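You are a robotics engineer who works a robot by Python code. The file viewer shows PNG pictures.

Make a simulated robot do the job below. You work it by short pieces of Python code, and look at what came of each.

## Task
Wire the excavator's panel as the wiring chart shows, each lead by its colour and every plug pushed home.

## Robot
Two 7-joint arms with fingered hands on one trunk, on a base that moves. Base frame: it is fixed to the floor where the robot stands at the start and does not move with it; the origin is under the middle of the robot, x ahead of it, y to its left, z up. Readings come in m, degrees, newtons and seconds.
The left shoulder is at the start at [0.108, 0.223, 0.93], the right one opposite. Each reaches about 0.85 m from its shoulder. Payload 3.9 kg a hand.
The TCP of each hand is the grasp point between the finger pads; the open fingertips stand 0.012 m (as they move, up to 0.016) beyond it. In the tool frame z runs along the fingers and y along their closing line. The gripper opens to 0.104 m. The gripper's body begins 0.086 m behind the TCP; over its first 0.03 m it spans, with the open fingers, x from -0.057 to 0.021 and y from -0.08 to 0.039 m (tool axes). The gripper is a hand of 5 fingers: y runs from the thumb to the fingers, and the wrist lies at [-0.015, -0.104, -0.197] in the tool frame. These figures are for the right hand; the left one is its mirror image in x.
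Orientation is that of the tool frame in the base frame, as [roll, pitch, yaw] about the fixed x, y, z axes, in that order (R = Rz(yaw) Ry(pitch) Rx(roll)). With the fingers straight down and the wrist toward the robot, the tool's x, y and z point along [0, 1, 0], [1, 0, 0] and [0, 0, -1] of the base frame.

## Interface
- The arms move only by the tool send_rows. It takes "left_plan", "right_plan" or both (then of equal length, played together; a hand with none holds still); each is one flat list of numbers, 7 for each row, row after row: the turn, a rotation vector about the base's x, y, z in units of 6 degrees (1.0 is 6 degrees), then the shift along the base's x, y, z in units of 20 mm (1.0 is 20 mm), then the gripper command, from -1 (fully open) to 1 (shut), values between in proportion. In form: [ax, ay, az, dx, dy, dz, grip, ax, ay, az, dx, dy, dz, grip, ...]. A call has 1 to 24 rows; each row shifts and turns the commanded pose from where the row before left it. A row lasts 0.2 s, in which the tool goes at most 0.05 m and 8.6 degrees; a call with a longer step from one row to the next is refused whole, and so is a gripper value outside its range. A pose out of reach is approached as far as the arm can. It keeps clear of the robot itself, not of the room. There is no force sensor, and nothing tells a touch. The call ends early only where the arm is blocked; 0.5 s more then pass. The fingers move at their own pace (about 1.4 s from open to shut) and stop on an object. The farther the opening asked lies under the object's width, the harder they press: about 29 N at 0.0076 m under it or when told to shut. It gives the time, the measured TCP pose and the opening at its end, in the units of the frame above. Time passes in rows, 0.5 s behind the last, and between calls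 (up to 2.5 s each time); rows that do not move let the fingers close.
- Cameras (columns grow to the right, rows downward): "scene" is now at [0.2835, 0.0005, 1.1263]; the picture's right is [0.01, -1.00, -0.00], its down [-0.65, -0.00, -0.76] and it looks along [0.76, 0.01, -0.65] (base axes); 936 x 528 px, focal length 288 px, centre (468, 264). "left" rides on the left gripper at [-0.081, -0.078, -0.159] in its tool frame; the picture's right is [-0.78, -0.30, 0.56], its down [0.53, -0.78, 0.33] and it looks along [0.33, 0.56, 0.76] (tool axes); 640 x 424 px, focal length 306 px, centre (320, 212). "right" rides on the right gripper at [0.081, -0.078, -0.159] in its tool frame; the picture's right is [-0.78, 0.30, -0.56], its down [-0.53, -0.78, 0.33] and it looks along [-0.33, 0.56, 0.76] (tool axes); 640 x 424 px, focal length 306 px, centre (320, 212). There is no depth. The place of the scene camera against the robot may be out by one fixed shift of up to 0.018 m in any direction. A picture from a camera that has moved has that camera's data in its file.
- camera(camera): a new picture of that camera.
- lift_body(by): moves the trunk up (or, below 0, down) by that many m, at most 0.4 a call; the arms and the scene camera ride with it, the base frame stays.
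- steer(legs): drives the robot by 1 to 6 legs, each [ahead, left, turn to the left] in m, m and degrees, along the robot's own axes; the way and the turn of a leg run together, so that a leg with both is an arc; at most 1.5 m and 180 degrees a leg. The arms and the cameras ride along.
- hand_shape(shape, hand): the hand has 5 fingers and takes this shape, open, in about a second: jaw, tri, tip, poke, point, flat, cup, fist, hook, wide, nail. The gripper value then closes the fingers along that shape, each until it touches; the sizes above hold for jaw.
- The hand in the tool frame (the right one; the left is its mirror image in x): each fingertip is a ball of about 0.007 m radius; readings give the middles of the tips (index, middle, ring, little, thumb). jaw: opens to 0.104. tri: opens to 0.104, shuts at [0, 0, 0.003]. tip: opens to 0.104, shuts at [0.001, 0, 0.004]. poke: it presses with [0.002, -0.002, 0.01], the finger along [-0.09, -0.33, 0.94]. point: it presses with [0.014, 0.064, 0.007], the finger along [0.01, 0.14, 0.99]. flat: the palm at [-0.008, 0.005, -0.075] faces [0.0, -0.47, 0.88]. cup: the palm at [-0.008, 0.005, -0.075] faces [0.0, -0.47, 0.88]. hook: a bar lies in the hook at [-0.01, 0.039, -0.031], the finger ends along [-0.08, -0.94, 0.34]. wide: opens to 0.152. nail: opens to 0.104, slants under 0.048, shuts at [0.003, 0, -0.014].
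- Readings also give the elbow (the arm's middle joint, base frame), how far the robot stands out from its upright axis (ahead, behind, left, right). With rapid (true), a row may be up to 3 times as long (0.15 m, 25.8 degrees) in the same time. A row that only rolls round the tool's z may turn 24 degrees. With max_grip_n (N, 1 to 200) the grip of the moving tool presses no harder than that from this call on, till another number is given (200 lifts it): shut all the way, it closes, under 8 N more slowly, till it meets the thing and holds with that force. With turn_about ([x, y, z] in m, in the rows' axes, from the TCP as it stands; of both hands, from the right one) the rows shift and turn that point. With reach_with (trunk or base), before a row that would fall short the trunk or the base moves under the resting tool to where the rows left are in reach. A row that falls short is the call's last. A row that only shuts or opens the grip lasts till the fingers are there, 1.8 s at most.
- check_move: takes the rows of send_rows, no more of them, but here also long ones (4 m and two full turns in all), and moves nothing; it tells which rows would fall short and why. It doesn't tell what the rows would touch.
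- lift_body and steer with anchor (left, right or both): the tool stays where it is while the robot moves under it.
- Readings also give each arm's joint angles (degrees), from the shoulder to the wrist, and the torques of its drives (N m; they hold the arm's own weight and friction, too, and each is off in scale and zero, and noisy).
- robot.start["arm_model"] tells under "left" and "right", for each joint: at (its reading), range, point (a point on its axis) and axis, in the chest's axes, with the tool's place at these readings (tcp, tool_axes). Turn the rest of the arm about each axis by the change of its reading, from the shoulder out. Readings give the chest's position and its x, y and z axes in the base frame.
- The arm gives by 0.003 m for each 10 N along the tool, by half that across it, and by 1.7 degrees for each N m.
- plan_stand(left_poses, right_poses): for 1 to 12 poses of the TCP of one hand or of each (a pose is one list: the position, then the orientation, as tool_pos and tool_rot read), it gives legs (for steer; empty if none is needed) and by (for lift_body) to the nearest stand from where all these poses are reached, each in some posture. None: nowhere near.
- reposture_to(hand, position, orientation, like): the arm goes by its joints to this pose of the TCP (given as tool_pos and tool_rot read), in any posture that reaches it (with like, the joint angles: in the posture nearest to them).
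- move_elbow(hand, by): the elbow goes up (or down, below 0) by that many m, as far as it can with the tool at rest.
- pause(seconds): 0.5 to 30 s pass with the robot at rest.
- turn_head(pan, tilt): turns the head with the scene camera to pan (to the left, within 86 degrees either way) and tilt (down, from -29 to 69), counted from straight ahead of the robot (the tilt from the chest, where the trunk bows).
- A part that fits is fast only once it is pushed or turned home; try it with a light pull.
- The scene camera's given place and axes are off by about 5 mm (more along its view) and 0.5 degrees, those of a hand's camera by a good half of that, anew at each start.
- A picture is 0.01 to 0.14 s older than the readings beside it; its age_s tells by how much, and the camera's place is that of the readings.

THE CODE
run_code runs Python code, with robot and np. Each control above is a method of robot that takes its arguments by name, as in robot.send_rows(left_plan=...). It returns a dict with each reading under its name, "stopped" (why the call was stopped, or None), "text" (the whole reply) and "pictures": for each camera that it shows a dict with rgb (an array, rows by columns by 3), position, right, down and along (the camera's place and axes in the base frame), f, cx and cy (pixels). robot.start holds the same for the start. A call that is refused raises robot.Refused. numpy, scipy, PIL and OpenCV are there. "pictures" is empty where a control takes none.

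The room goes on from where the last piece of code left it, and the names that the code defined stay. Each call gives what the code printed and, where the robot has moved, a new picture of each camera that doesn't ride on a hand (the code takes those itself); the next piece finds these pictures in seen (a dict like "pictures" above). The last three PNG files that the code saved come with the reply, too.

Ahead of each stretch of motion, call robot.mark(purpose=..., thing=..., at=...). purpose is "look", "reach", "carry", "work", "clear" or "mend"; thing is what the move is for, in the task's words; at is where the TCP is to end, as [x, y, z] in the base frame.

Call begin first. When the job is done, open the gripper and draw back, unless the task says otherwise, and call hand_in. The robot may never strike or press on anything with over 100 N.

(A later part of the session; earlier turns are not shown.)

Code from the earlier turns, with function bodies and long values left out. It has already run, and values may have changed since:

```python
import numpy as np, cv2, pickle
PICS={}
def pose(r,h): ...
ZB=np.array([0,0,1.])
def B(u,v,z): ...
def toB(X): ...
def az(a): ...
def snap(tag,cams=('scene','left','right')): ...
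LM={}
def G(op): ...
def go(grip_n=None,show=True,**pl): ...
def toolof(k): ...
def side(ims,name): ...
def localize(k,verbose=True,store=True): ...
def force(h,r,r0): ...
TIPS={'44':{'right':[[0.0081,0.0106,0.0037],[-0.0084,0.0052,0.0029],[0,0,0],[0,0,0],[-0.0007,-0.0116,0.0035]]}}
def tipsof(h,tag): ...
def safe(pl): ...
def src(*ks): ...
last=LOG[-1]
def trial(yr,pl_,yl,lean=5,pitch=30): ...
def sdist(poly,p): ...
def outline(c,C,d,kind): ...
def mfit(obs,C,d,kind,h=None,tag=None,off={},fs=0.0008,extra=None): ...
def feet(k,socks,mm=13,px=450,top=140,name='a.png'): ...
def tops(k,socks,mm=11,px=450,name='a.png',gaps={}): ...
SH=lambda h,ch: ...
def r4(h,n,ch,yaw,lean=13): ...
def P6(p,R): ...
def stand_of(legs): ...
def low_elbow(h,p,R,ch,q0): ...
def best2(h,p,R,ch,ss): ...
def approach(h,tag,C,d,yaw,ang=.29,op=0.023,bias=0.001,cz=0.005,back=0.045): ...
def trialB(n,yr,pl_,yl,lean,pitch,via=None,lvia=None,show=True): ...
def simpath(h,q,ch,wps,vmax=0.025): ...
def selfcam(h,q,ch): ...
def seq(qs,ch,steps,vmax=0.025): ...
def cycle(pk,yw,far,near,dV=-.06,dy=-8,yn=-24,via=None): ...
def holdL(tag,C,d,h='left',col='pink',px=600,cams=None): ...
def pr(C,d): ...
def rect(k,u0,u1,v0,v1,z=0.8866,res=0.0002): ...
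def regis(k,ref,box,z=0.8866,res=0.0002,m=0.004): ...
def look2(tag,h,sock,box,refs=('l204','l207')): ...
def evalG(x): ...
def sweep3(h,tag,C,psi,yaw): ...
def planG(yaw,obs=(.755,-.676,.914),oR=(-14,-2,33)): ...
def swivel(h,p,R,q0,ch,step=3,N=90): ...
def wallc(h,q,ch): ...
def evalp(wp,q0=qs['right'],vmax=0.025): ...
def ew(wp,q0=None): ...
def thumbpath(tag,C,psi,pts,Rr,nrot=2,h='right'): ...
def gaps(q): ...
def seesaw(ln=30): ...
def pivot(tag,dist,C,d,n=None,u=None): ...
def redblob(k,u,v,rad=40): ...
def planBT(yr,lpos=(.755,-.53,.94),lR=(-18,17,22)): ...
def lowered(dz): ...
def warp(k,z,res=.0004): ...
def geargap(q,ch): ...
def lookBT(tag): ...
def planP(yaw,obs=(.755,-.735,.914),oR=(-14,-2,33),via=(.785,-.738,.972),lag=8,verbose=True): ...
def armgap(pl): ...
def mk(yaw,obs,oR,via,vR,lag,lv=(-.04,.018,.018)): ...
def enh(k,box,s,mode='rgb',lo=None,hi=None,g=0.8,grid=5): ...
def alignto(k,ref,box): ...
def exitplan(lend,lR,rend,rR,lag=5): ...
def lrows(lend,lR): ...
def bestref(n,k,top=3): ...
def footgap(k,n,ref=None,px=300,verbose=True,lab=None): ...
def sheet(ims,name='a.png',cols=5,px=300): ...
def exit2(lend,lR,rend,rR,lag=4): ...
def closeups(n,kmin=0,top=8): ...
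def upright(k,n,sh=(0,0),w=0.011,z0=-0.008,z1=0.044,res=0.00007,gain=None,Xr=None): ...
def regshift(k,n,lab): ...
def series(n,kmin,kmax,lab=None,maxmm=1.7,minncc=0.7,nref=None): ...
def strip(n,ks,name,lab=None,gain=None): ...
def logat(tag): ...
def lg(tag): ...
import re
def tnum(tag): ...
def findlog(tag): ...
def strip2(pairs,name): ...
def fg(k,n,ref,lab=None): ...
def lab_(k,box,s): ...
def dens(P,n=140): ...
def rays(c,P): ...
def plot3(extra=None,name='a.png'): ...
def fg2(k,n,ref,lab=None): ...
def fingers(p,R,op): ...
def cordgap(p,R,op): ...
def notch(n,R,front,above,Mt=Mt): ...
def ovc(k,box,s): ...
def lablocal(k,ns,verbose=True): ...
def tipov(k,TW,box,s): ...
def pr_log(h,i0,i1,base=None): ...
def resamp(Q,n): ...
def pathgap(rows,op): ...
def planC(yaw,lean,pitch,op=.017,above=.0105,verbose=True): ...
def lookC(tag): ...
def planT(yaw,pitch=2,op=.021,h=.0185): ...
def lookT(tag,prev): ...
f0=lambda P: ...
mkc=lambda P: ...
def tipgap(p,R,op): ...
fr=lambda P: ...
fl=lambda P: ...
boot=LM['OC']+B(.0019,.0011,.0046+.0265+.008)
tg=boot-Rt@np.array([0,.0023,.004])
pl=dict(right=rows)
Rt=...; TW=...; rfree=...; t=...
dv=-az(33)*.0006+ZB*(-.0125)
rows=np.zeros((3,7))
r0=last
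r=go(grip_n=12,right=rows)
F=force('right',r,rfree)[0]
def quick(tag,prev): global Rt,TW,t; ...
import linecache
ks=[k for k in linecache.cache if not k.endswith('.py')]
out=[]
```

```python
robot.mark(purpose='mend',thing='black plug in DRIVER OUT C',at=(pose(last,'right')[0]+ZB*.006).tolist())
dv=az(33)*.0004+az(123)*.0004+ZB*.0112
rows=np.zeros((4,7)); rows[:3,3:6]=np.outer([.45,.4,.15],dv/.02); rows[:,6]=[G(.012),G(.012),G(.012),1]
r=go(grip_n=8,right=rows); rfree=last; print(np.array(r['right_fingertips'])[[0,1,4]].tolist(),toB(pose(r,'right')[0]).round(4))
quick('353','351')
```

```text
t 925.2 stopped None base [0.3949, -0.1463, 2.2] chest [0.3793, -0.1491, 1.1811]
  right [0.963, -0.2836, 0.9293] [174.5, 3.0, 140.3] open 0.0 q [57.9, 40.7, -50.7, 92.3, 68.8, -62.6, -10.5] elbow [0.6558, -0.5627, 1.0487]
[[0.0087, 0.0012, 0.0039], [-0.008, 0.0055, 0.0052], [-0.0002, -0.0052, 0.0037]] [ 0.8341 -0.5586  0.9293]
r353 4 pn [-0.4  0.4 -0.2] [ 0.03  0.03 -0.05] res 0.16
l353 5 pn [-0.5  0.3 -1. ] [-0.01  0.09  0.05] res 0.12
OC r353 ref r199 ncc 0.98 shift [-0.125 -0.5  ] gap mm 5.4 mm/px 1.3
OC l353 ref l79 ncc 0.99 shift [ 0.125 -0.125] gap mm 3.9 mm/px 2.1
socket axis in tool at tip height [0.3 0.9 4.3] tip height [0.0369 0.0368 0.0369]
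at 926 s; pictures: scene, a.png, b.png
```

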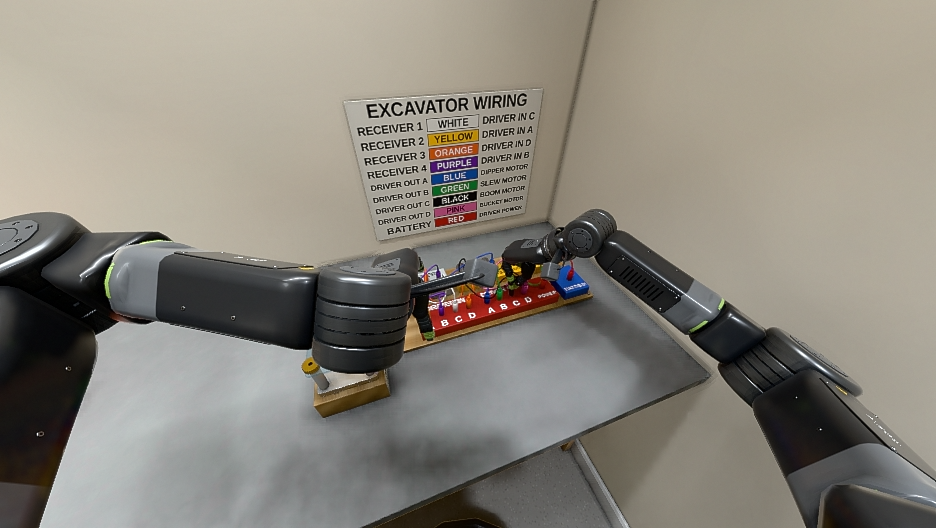

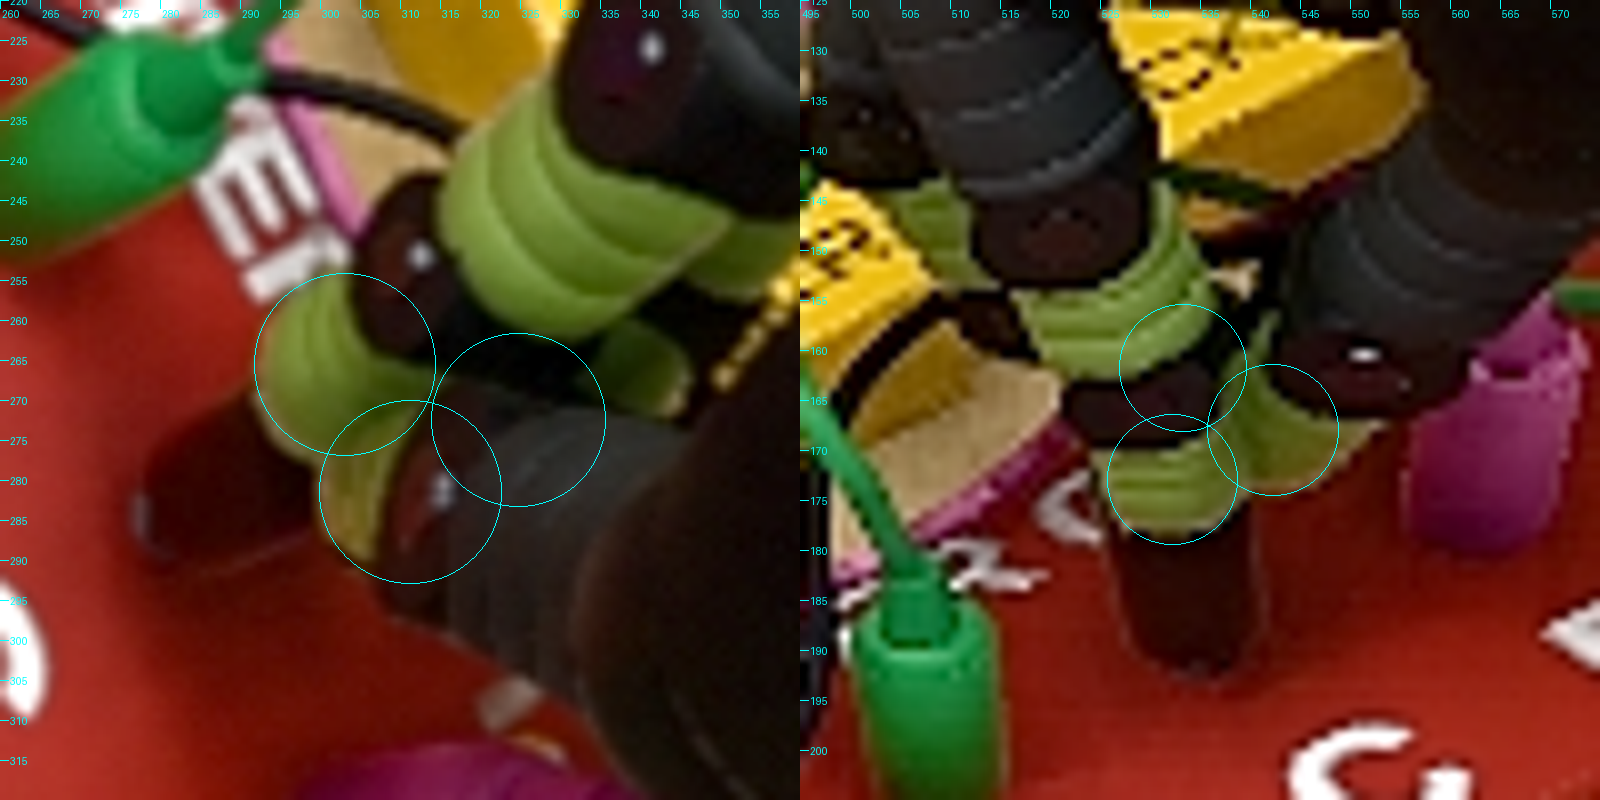

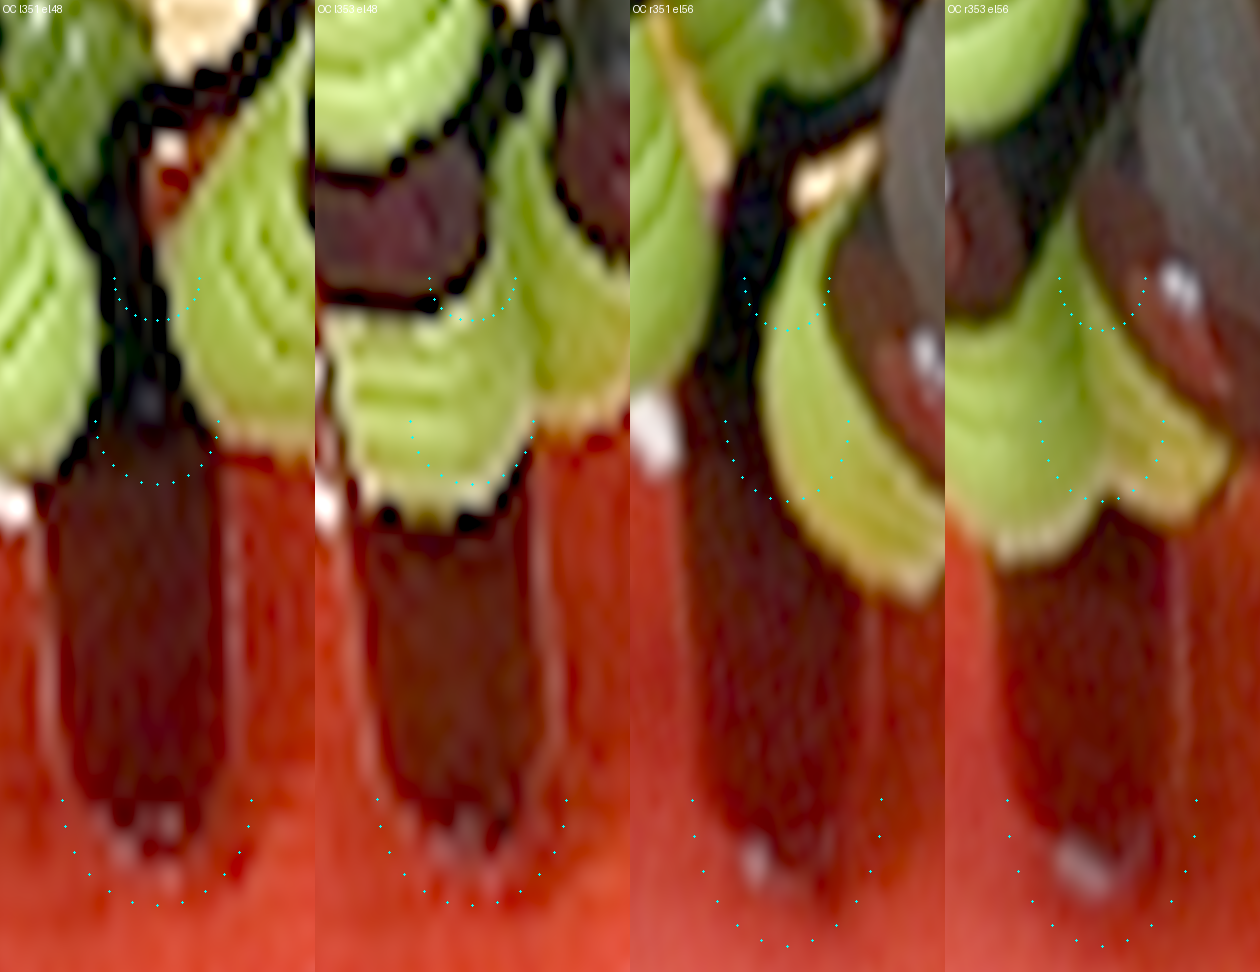

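```python
robot.mark(purpose='work',thing='black plug in DRIVER OUT C',at=(pose(last,'right')[0]-ZB*.008-az(33)*.003).tolist())
dz=np.array([3.0,3.5,3.5,3.5,3.5,2.5])*-.001; dy=np.array([0.6,1.0,0.9,0.4,0.1,0])*-.001
rows=np.zeros((6,7)); rows[:,3:6]=(np.outer(dz,ZB)+np.outer(dy,az(33)))/.02; rows[:,6]=1
r0=last; r=go(grip_n=5,right=rows); F=force('right',r,rfree)[0]
print('moved',(toB(pose(r,'right')[0]-pose(r0,'right')[0])*1000).round(1),'F',F,np.array(r['right_fingertips'])[[0,1,4]].tolist())
quick('354','353')
```

```text
t 927.4 stopped None base [0.3949, -0.1463, 2.2] chest [0.3745, -0.1483, 1.1816]
  right [0.9602, -0.285, 0.9225] [173.5, 3.4, 140.2] open 0.0 q [56.6, 41.1, -50.4, 92.3, 68.4, -60.8, -11.3] elbow [0.6513, -0.5636, 1.0421]
moved [-3.1 -0.5 -6.8] F [-1.1 -0.4 18.9] [[0.0093, -0.0004, 0.0028], [-0.0094, 0.0016, 0.0021], [0.0004, -0.0005, 0.0016]]
r354 4 pn [-0.9 -0.1 -0.9] [-0.    0.07 -0.06] res 0.14
l354 5 pn [-0.2 -0.3 -0.3] [-0.08  0.01  0.05] res 0.12
OC r354 ref r199 ncc 0.98 shift [-0.125 -0.5  ] gap mm 4.6 mm/px 1.2
OC l354 ref l79 ncc 0.99 shift [-0.125 -0.125] gap mm 3.9 mm/px 2.1
socket axis in tool at tip height [0.7 3.  2.4] tip height [0.0329 0.0349 0.0345]
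at 928 s; pictures: scene, a.png, b.png
```

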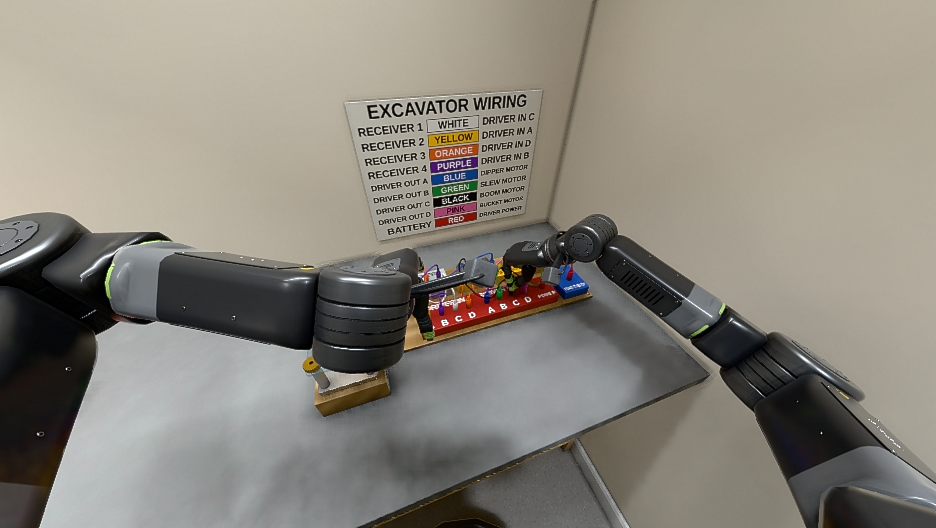

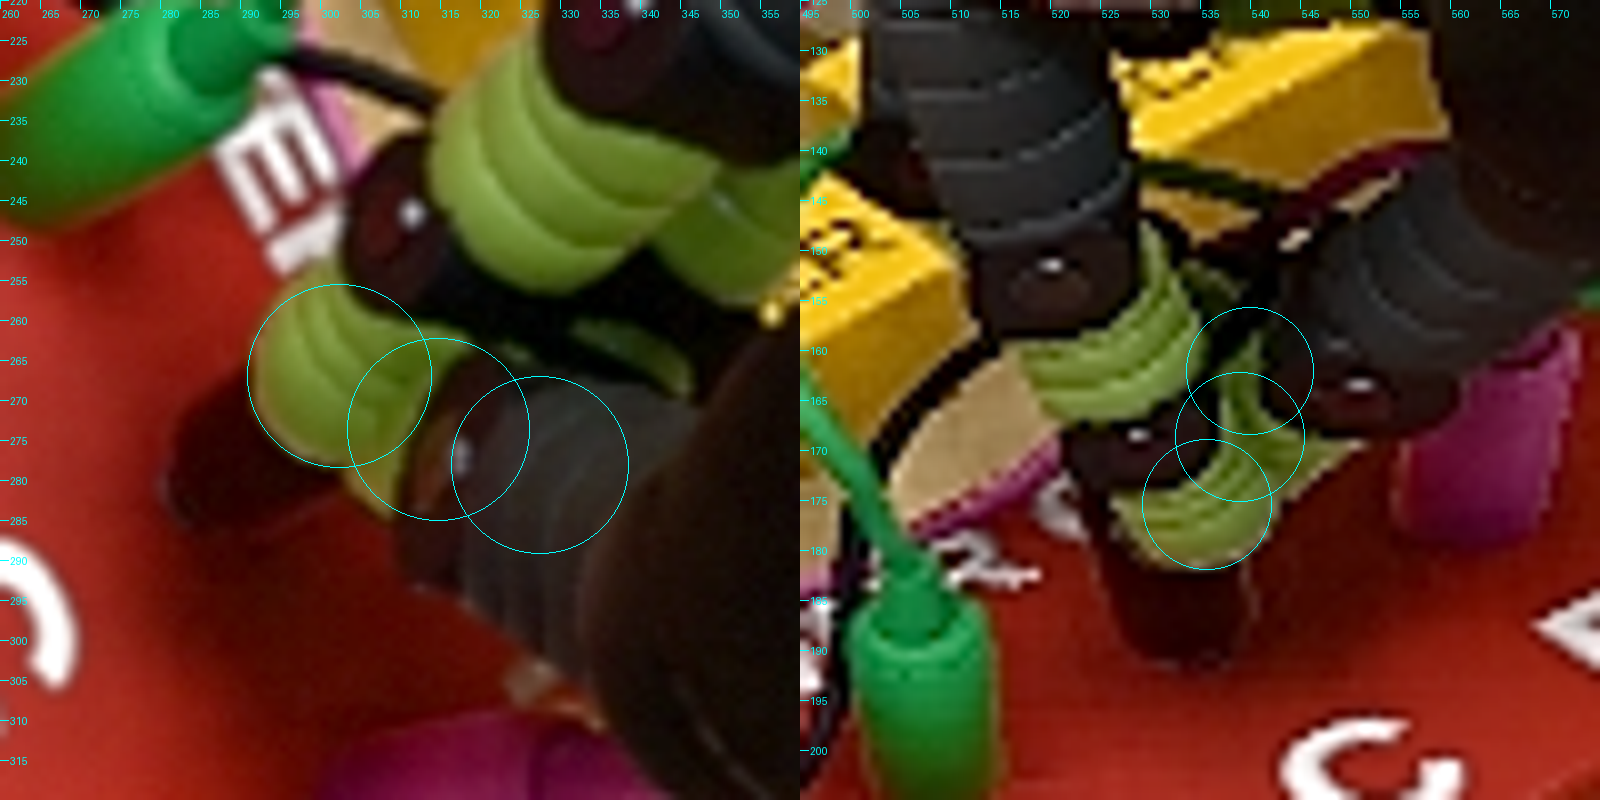

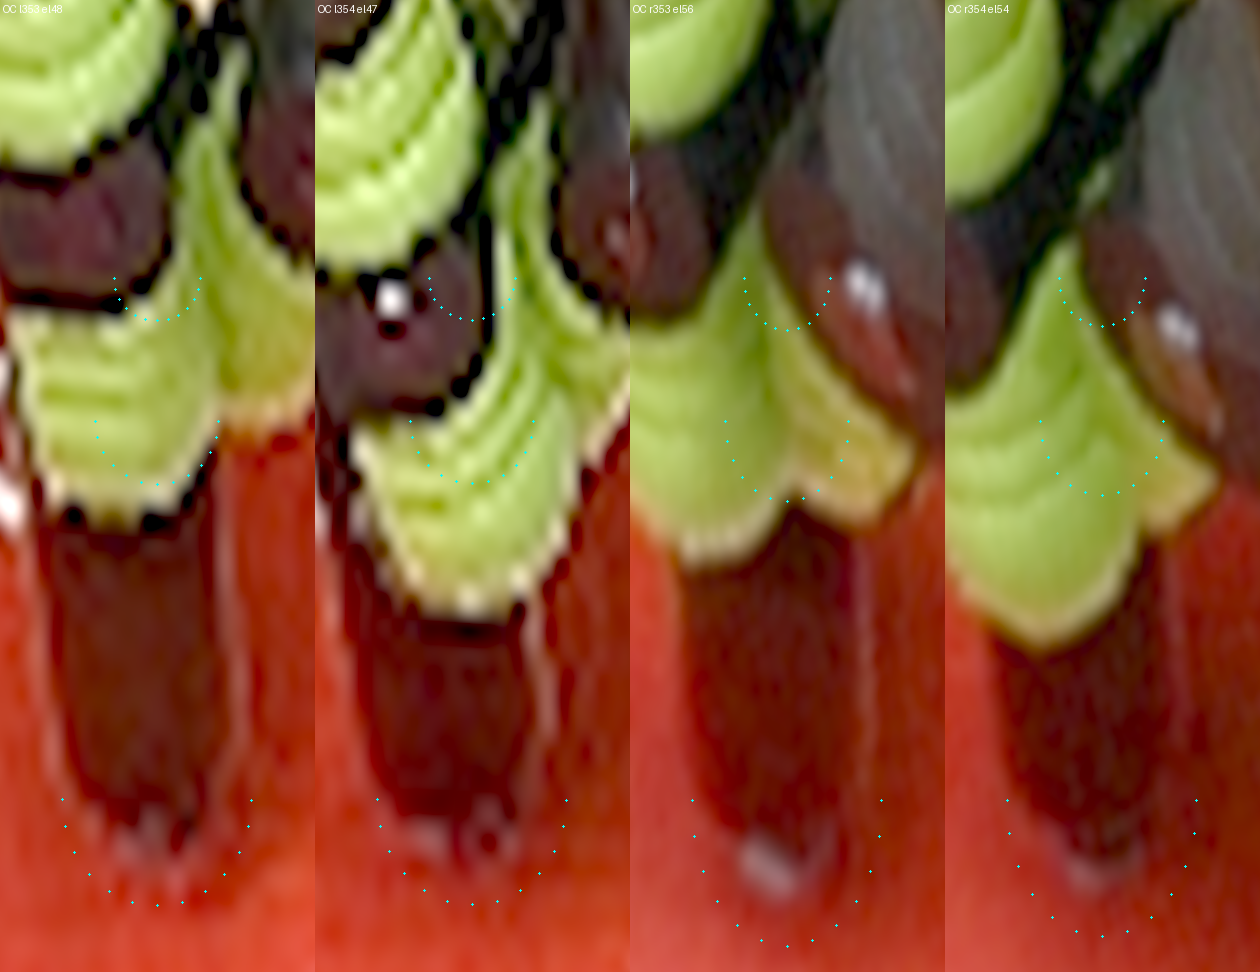

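```python
robot.mark(purpose='work',thing='black plug in DRIVER OUT C',at=(pose(last,'right')[0]-ZB*.003-az(20)*.005).tolist())
rows=np.zeros((3,7)); rows[:,3:6]=np.outer([.35,.35,.3],(-az(20)*.0052-ZB*.001)/.02); rows[:,6]=1
r0=last; r=go(right=rows); F=force('right',r,rfree)[0]
print('moved',(toB(pose(r,'right')[0]-pose(r0,'right')[0])*1000).round(1),'F',F,np.array(r['right_fingertips'])[[0,1,4]].tolist())
quick('355','354')
```

```text
t 929.3 stopped None base [0.3949, -0.1463, 2.2] chest [0.3783, -0.1497, 1.1808]
  right [0.9584, -0.2909, 0.9123] [174.2, 3.2, 140.2] open 0.0 q [55.4, 41.9, -50.5, 93.0, 68.2, -60.3, -11.3] elbow [0.6462, -0.5688, 1.0395]
moved [ -3.5  -5.1 -10.2] F [ 0.  -2.9  6.1] [[0.008, -0.0031, 0.0019], [-0.0083, -0.0009, 0.0022], [-0.0004, -0.0024, 0.0021]]
r355 4 pn [-0.6 -1.  -0.3] [-0.08  0.01  0.01] res 0.17
l355 5 pn [-0.1 -0.2 -0.5] [-0.07  0.02  0.09] res 0.89
OC r355 ref r199 ncc 0.98 shift [-0.25 -0.75] gap mm 2.8 mm/px 1.1
OC l355 ref l79 ncc 0.98 shift [0.25  0.125] gap mm 3.5 mm/px 2.1
socket axis in tool at tip height [0.7 8.6 3.1] tip height [0.0228 0.0236 0.0231]
at 930 s; pictures: scene, a.png, b.png
```

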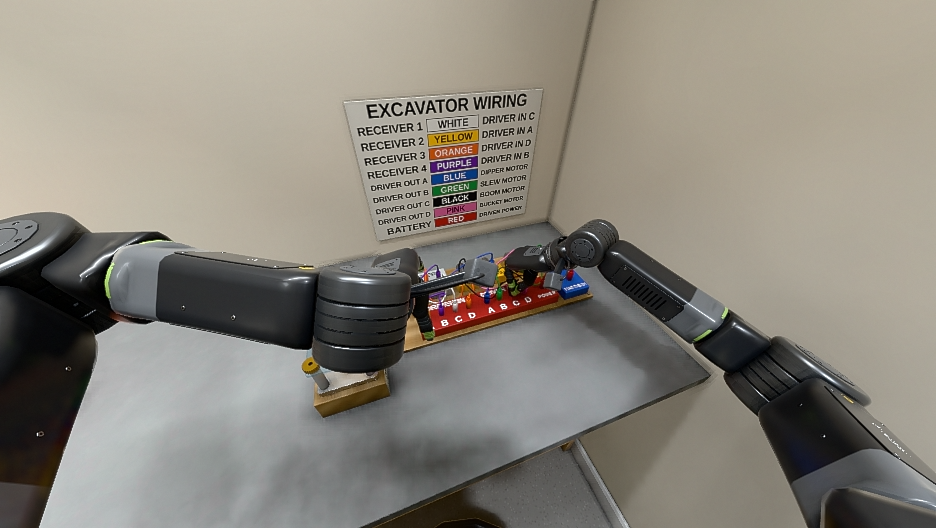

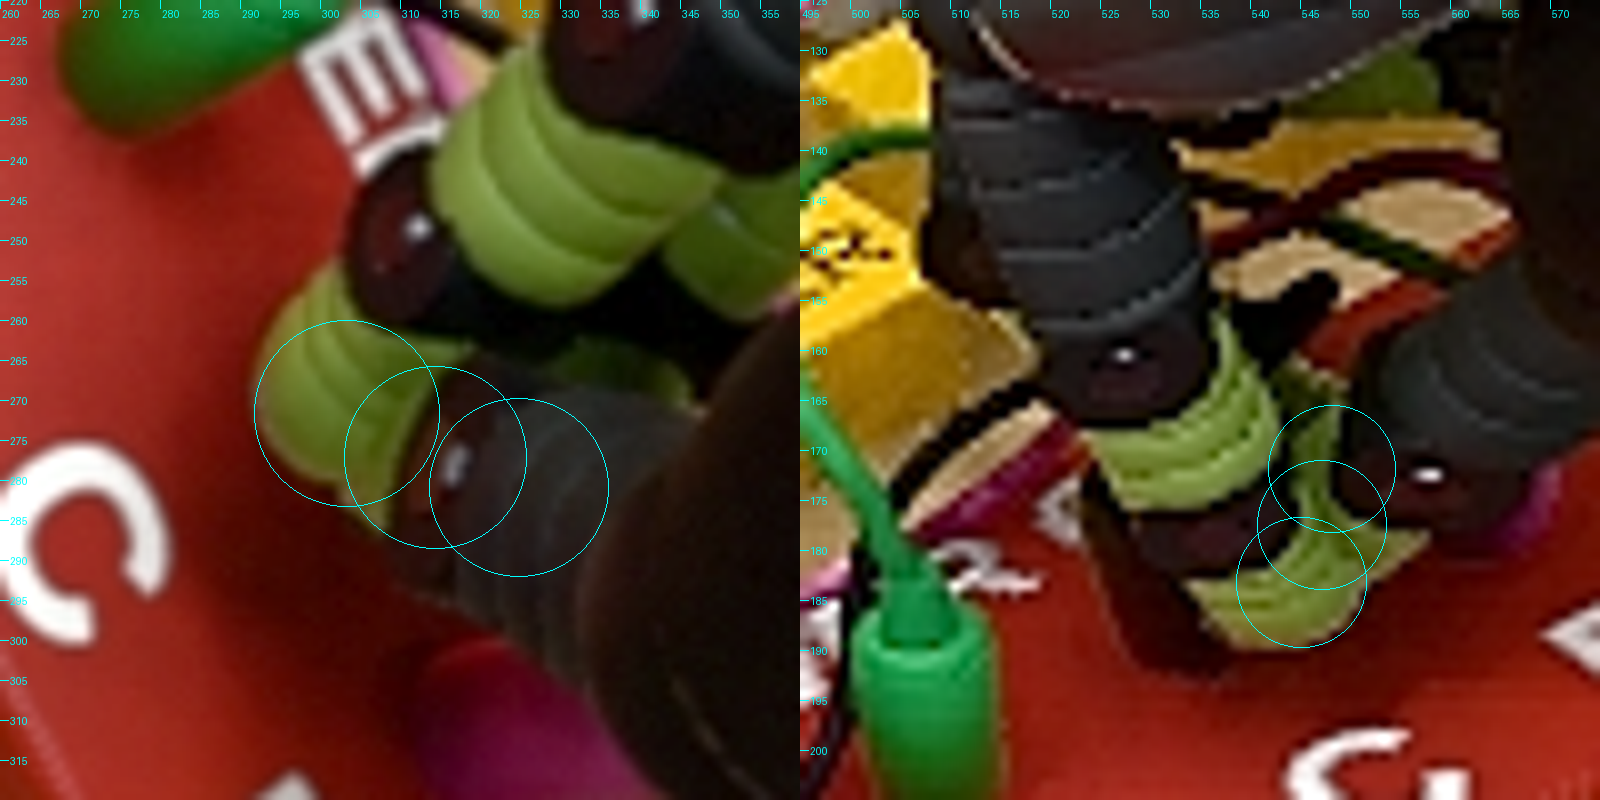

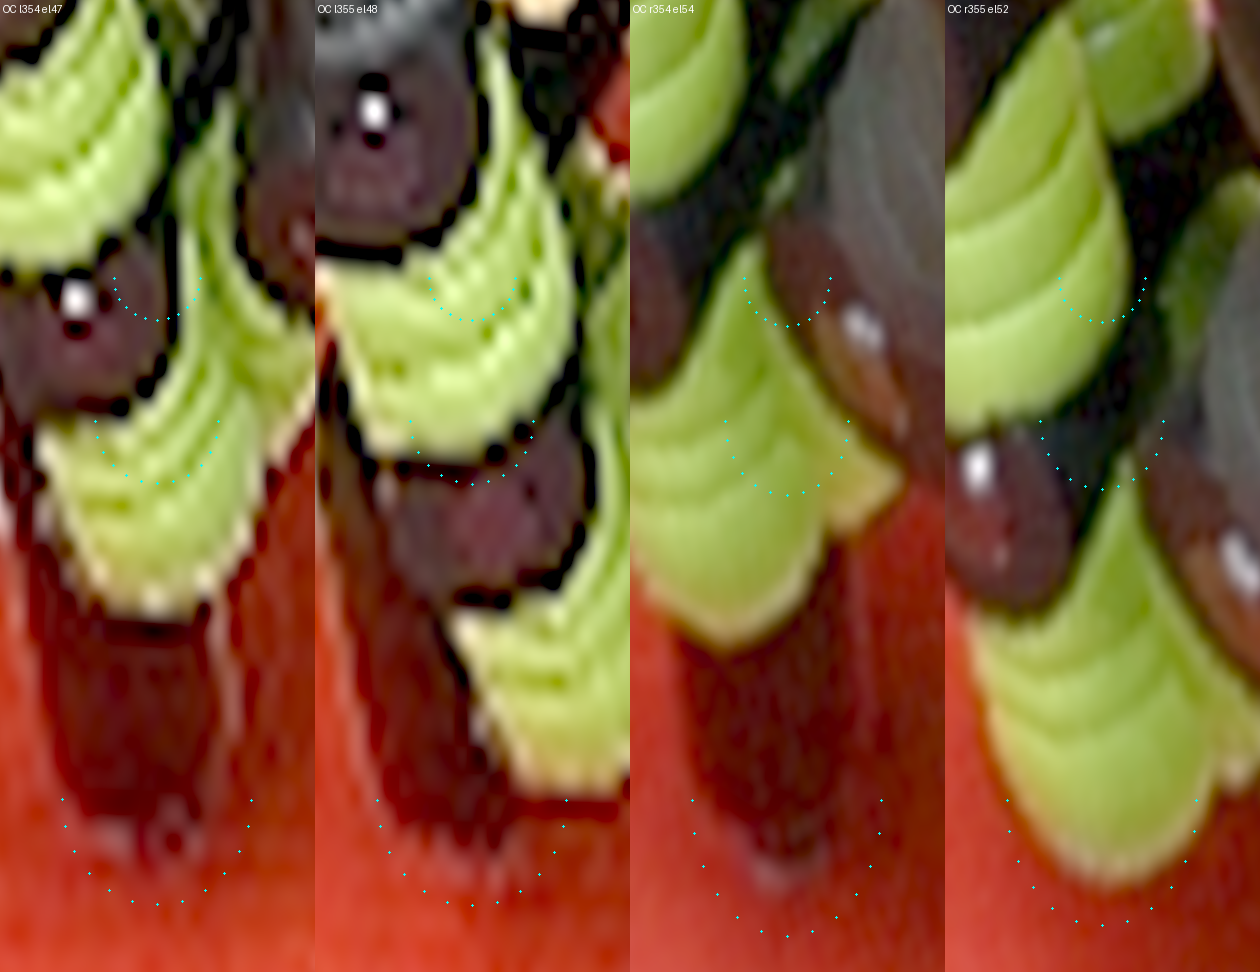

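```python
robot.mark(purpose='mend',thing='black plug in DRIVER OUT C',at=(pose(last,'right')[0]+ZB*.017+az(33)*.007).tolist())
dz=np.array([5,6,6,3.5,0.5,0])*.001; dy=np.array([-.5,-.5,0,1.5,3.5,3.5])*.001
rows=np.zeros((6,7)); rows[:,3:6]=(np.outer(dz,ZB)+np.outer(dy,az(33)))/.02; rows[:,6]=[1,1,1,G(.008),G(.021),G(.021)]
r0=last; r=go(grip_n=5,right=rows); F=force('right',r,rfree)[0]
print('moved',(toB(pose(r,'right')[0]-pose(r0,'right')[0])*1000).round(1),'F',F,np.array(r['right_fingertips'])[[0,1,4]].tolist())
quick('356','351')
side([enh('r356',(225,190,385,340),5,g=0.55),enh('l356',(470,110,600,220),6,g=0.55)],'c.png')
```

```text
t 931.9 stopped None base [0.3949, -0.1463, 2.2] chest [0.378, -0.1483, 1.1803]
  right [0.9608, -0.2826, 0.9282] [174.6, 2.9, 140.3] open 0.0219 q [57.6, 40.8, -50.4, 92.7, 68.6, -62.8, -10.2] elbow [0.6508, -0.5624, 1.0467]
moved [ 4.8  7.2 15.9] F [-0.6  0.4 -2.4] [[0.0094, 0.0176, 0.0037], [-0.0081, 0.0178, 0.0037], [0.0001, -0.0183, 0.0034]]
r356 4 pn [-1.  -0.2  0.1] [-0.03  0.04  0.01] res 0.11
l356 5 pn [-0.  -0.1 -0.5] [-0.05  0.01  0.06] res 0.13
OC r356 ref r199 ncc 0.98 shift [ 0.125 -0.375] gap mm -0.4 mm/px 1.3
OC l356 ref l79 ncc 0.99 shift [0.125 0.   ] gap mm 3.0 mm/px 2.1
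socket axis in tool at tip height [-1.1  1.5  3.3] tip height [0.0394 0.0403 0.0368]
at 933 s; pictures: scene, a.png, b.png, c.png
```

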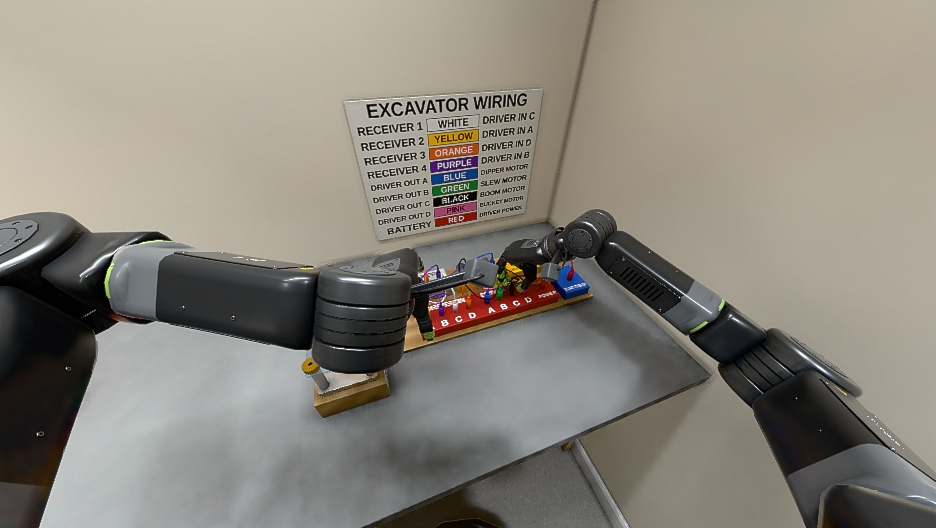

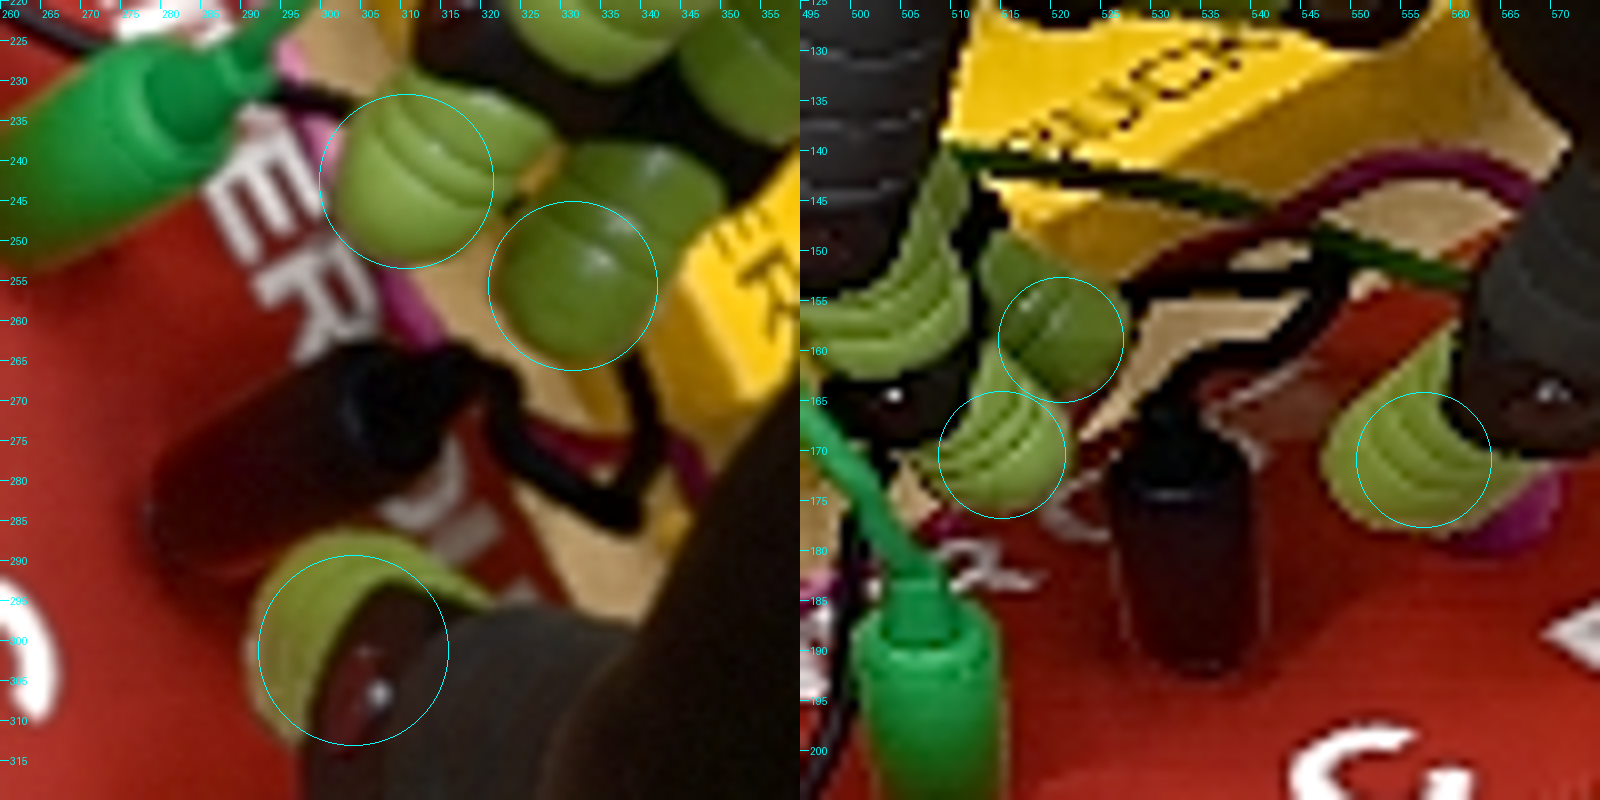

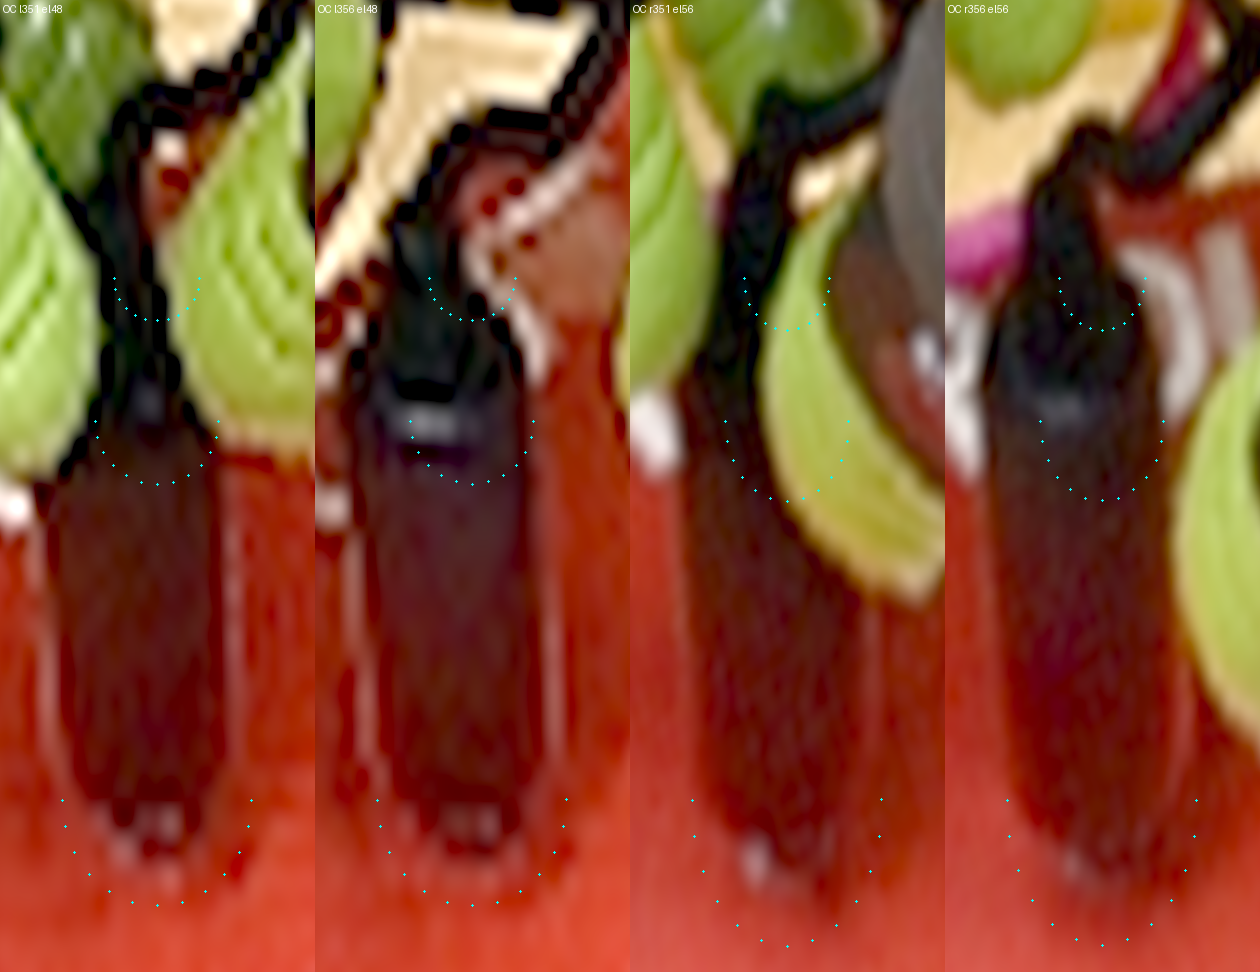

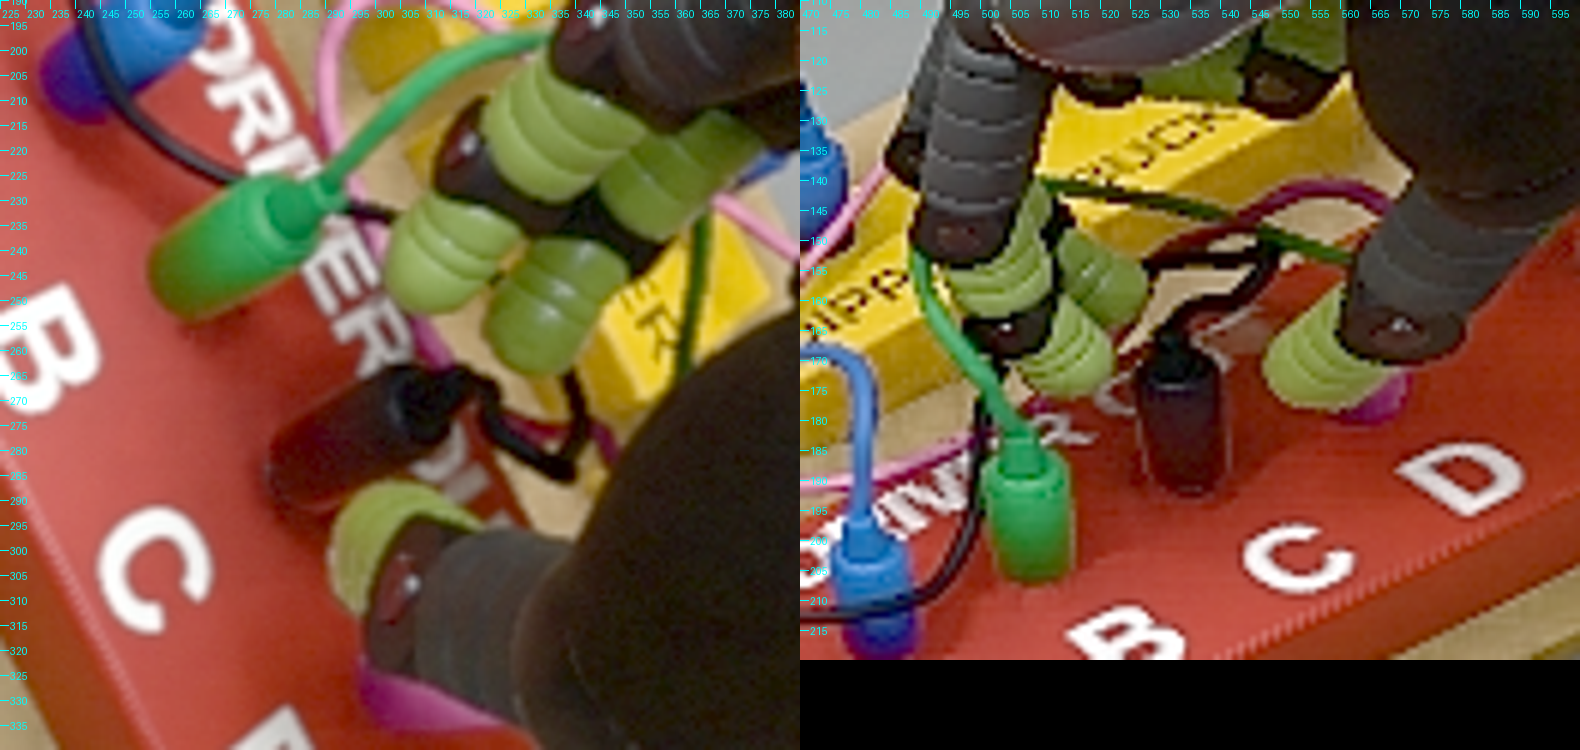

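```python
tg=[k[1:] for k in PICS if k[0]=='l' and k[1:].isdigit() and 316<=int(k[1:])<=337]
print(tg)
for x in tg:
    st=PICS['l'+x]['state']; print(x,st.get('taken'),(np.array(TIPS[x]['right'])[[0,1,4],:2]*1000).round().tolist() if x in TIPS else '')
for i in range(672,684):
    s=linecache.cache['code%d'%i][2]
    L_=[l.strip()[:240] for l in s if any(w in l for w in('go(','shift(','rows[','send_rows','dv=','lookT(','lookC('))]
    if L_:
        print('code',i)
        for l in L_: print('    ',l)
side([upright('l'+x,'OC',gain=140,z0=-.012,z1=.046,w=.009,res=.0001) for x in tg[:10]],'a.png')
side([upright('l'+x,'OC',gain=140,z0=-.012,z1=.046,w=.009,res=.0001) for x in tg[10:]],'b.png')
```

```text
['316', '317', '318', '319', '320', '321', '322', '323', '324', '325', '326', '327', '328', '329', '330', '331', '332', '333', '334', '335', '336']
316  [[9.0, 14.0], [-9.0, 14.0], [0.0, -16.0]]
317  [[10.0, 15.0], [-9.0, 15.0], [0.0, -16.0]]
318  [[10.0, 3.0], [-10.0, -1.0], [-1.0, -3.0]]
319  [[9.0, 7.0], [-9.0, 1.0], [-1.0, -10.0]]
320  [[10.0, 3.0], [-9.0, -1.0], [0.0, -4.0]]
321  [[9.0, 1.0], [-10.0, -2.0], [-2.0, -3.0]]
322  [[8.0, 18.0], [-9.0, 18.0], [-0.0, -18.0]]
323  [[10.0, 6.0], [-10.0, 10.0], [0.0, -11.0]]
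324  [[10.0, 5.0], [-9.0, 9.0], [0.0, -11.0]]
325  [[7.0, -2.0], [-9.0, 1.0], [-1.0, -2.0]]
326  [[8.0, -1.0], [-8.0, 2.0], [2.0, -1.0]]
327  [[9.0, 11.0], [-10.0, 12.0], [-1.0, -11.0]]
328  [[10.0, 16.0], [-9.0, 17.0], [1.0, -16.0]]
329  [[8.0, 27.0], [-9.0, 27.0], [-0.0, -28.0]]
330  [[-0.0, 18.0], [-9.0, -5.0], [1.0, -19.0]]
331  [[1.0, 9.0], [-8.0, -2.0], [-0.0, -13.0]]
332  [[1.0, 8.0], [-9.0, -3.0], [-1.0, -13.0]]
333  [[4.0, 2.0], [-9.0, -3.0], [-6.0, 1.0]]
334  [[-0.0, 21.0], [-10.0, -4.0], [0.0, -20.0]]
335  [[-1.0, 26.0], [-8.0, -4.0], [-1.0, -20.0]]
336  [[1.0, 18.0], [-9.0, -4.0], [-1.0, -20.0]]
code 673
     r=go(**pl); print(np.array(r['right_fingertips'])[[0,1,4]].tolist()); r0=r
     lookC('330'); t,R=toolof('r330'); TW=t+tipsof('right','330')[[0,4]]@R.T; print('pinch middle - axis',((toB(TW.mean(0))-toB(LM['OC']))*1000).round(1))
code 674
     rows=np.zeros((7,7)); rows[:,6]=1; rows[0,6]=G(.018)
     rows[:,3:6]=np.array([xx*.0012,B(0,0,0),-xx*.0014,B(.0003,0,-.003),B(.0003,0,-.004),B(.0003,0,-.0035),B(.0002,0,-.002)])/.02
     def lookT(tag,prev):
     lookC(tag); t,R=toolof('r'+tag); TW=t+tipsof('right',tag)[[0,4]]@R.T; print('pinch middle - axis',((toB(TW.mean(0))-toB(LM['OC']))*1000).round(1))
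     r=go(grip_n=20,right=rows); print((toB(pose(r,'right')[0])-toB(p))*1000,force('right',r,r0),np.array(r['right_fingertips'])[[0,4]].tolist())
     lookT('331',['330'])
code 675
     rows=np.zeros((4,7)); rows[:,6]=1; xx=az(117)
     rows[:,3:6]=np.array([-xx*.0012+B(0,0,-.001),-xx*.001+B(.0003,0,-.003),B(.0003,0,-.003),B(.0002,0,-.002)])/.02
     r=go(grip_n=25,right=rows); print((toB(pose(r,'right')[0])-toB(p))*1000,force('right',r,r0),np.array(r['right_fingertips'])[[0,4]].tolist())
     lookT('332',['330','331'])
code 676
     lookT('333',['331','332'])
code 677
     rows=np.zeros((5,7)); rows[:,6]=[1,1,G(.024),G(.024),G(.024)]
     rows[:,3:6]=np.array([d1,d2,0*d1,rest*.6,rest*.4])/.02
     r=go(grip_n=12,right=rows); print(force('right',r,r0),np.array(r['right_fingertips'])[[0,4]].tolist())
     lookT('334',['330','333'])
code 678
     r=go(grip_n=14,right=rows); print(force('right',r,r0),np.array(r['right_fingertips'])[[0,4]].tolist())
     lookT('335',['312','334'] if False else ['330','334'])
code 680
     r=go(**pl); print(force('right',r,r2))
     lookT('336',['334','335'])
at 933 s; pictures: a.png, b.png
```

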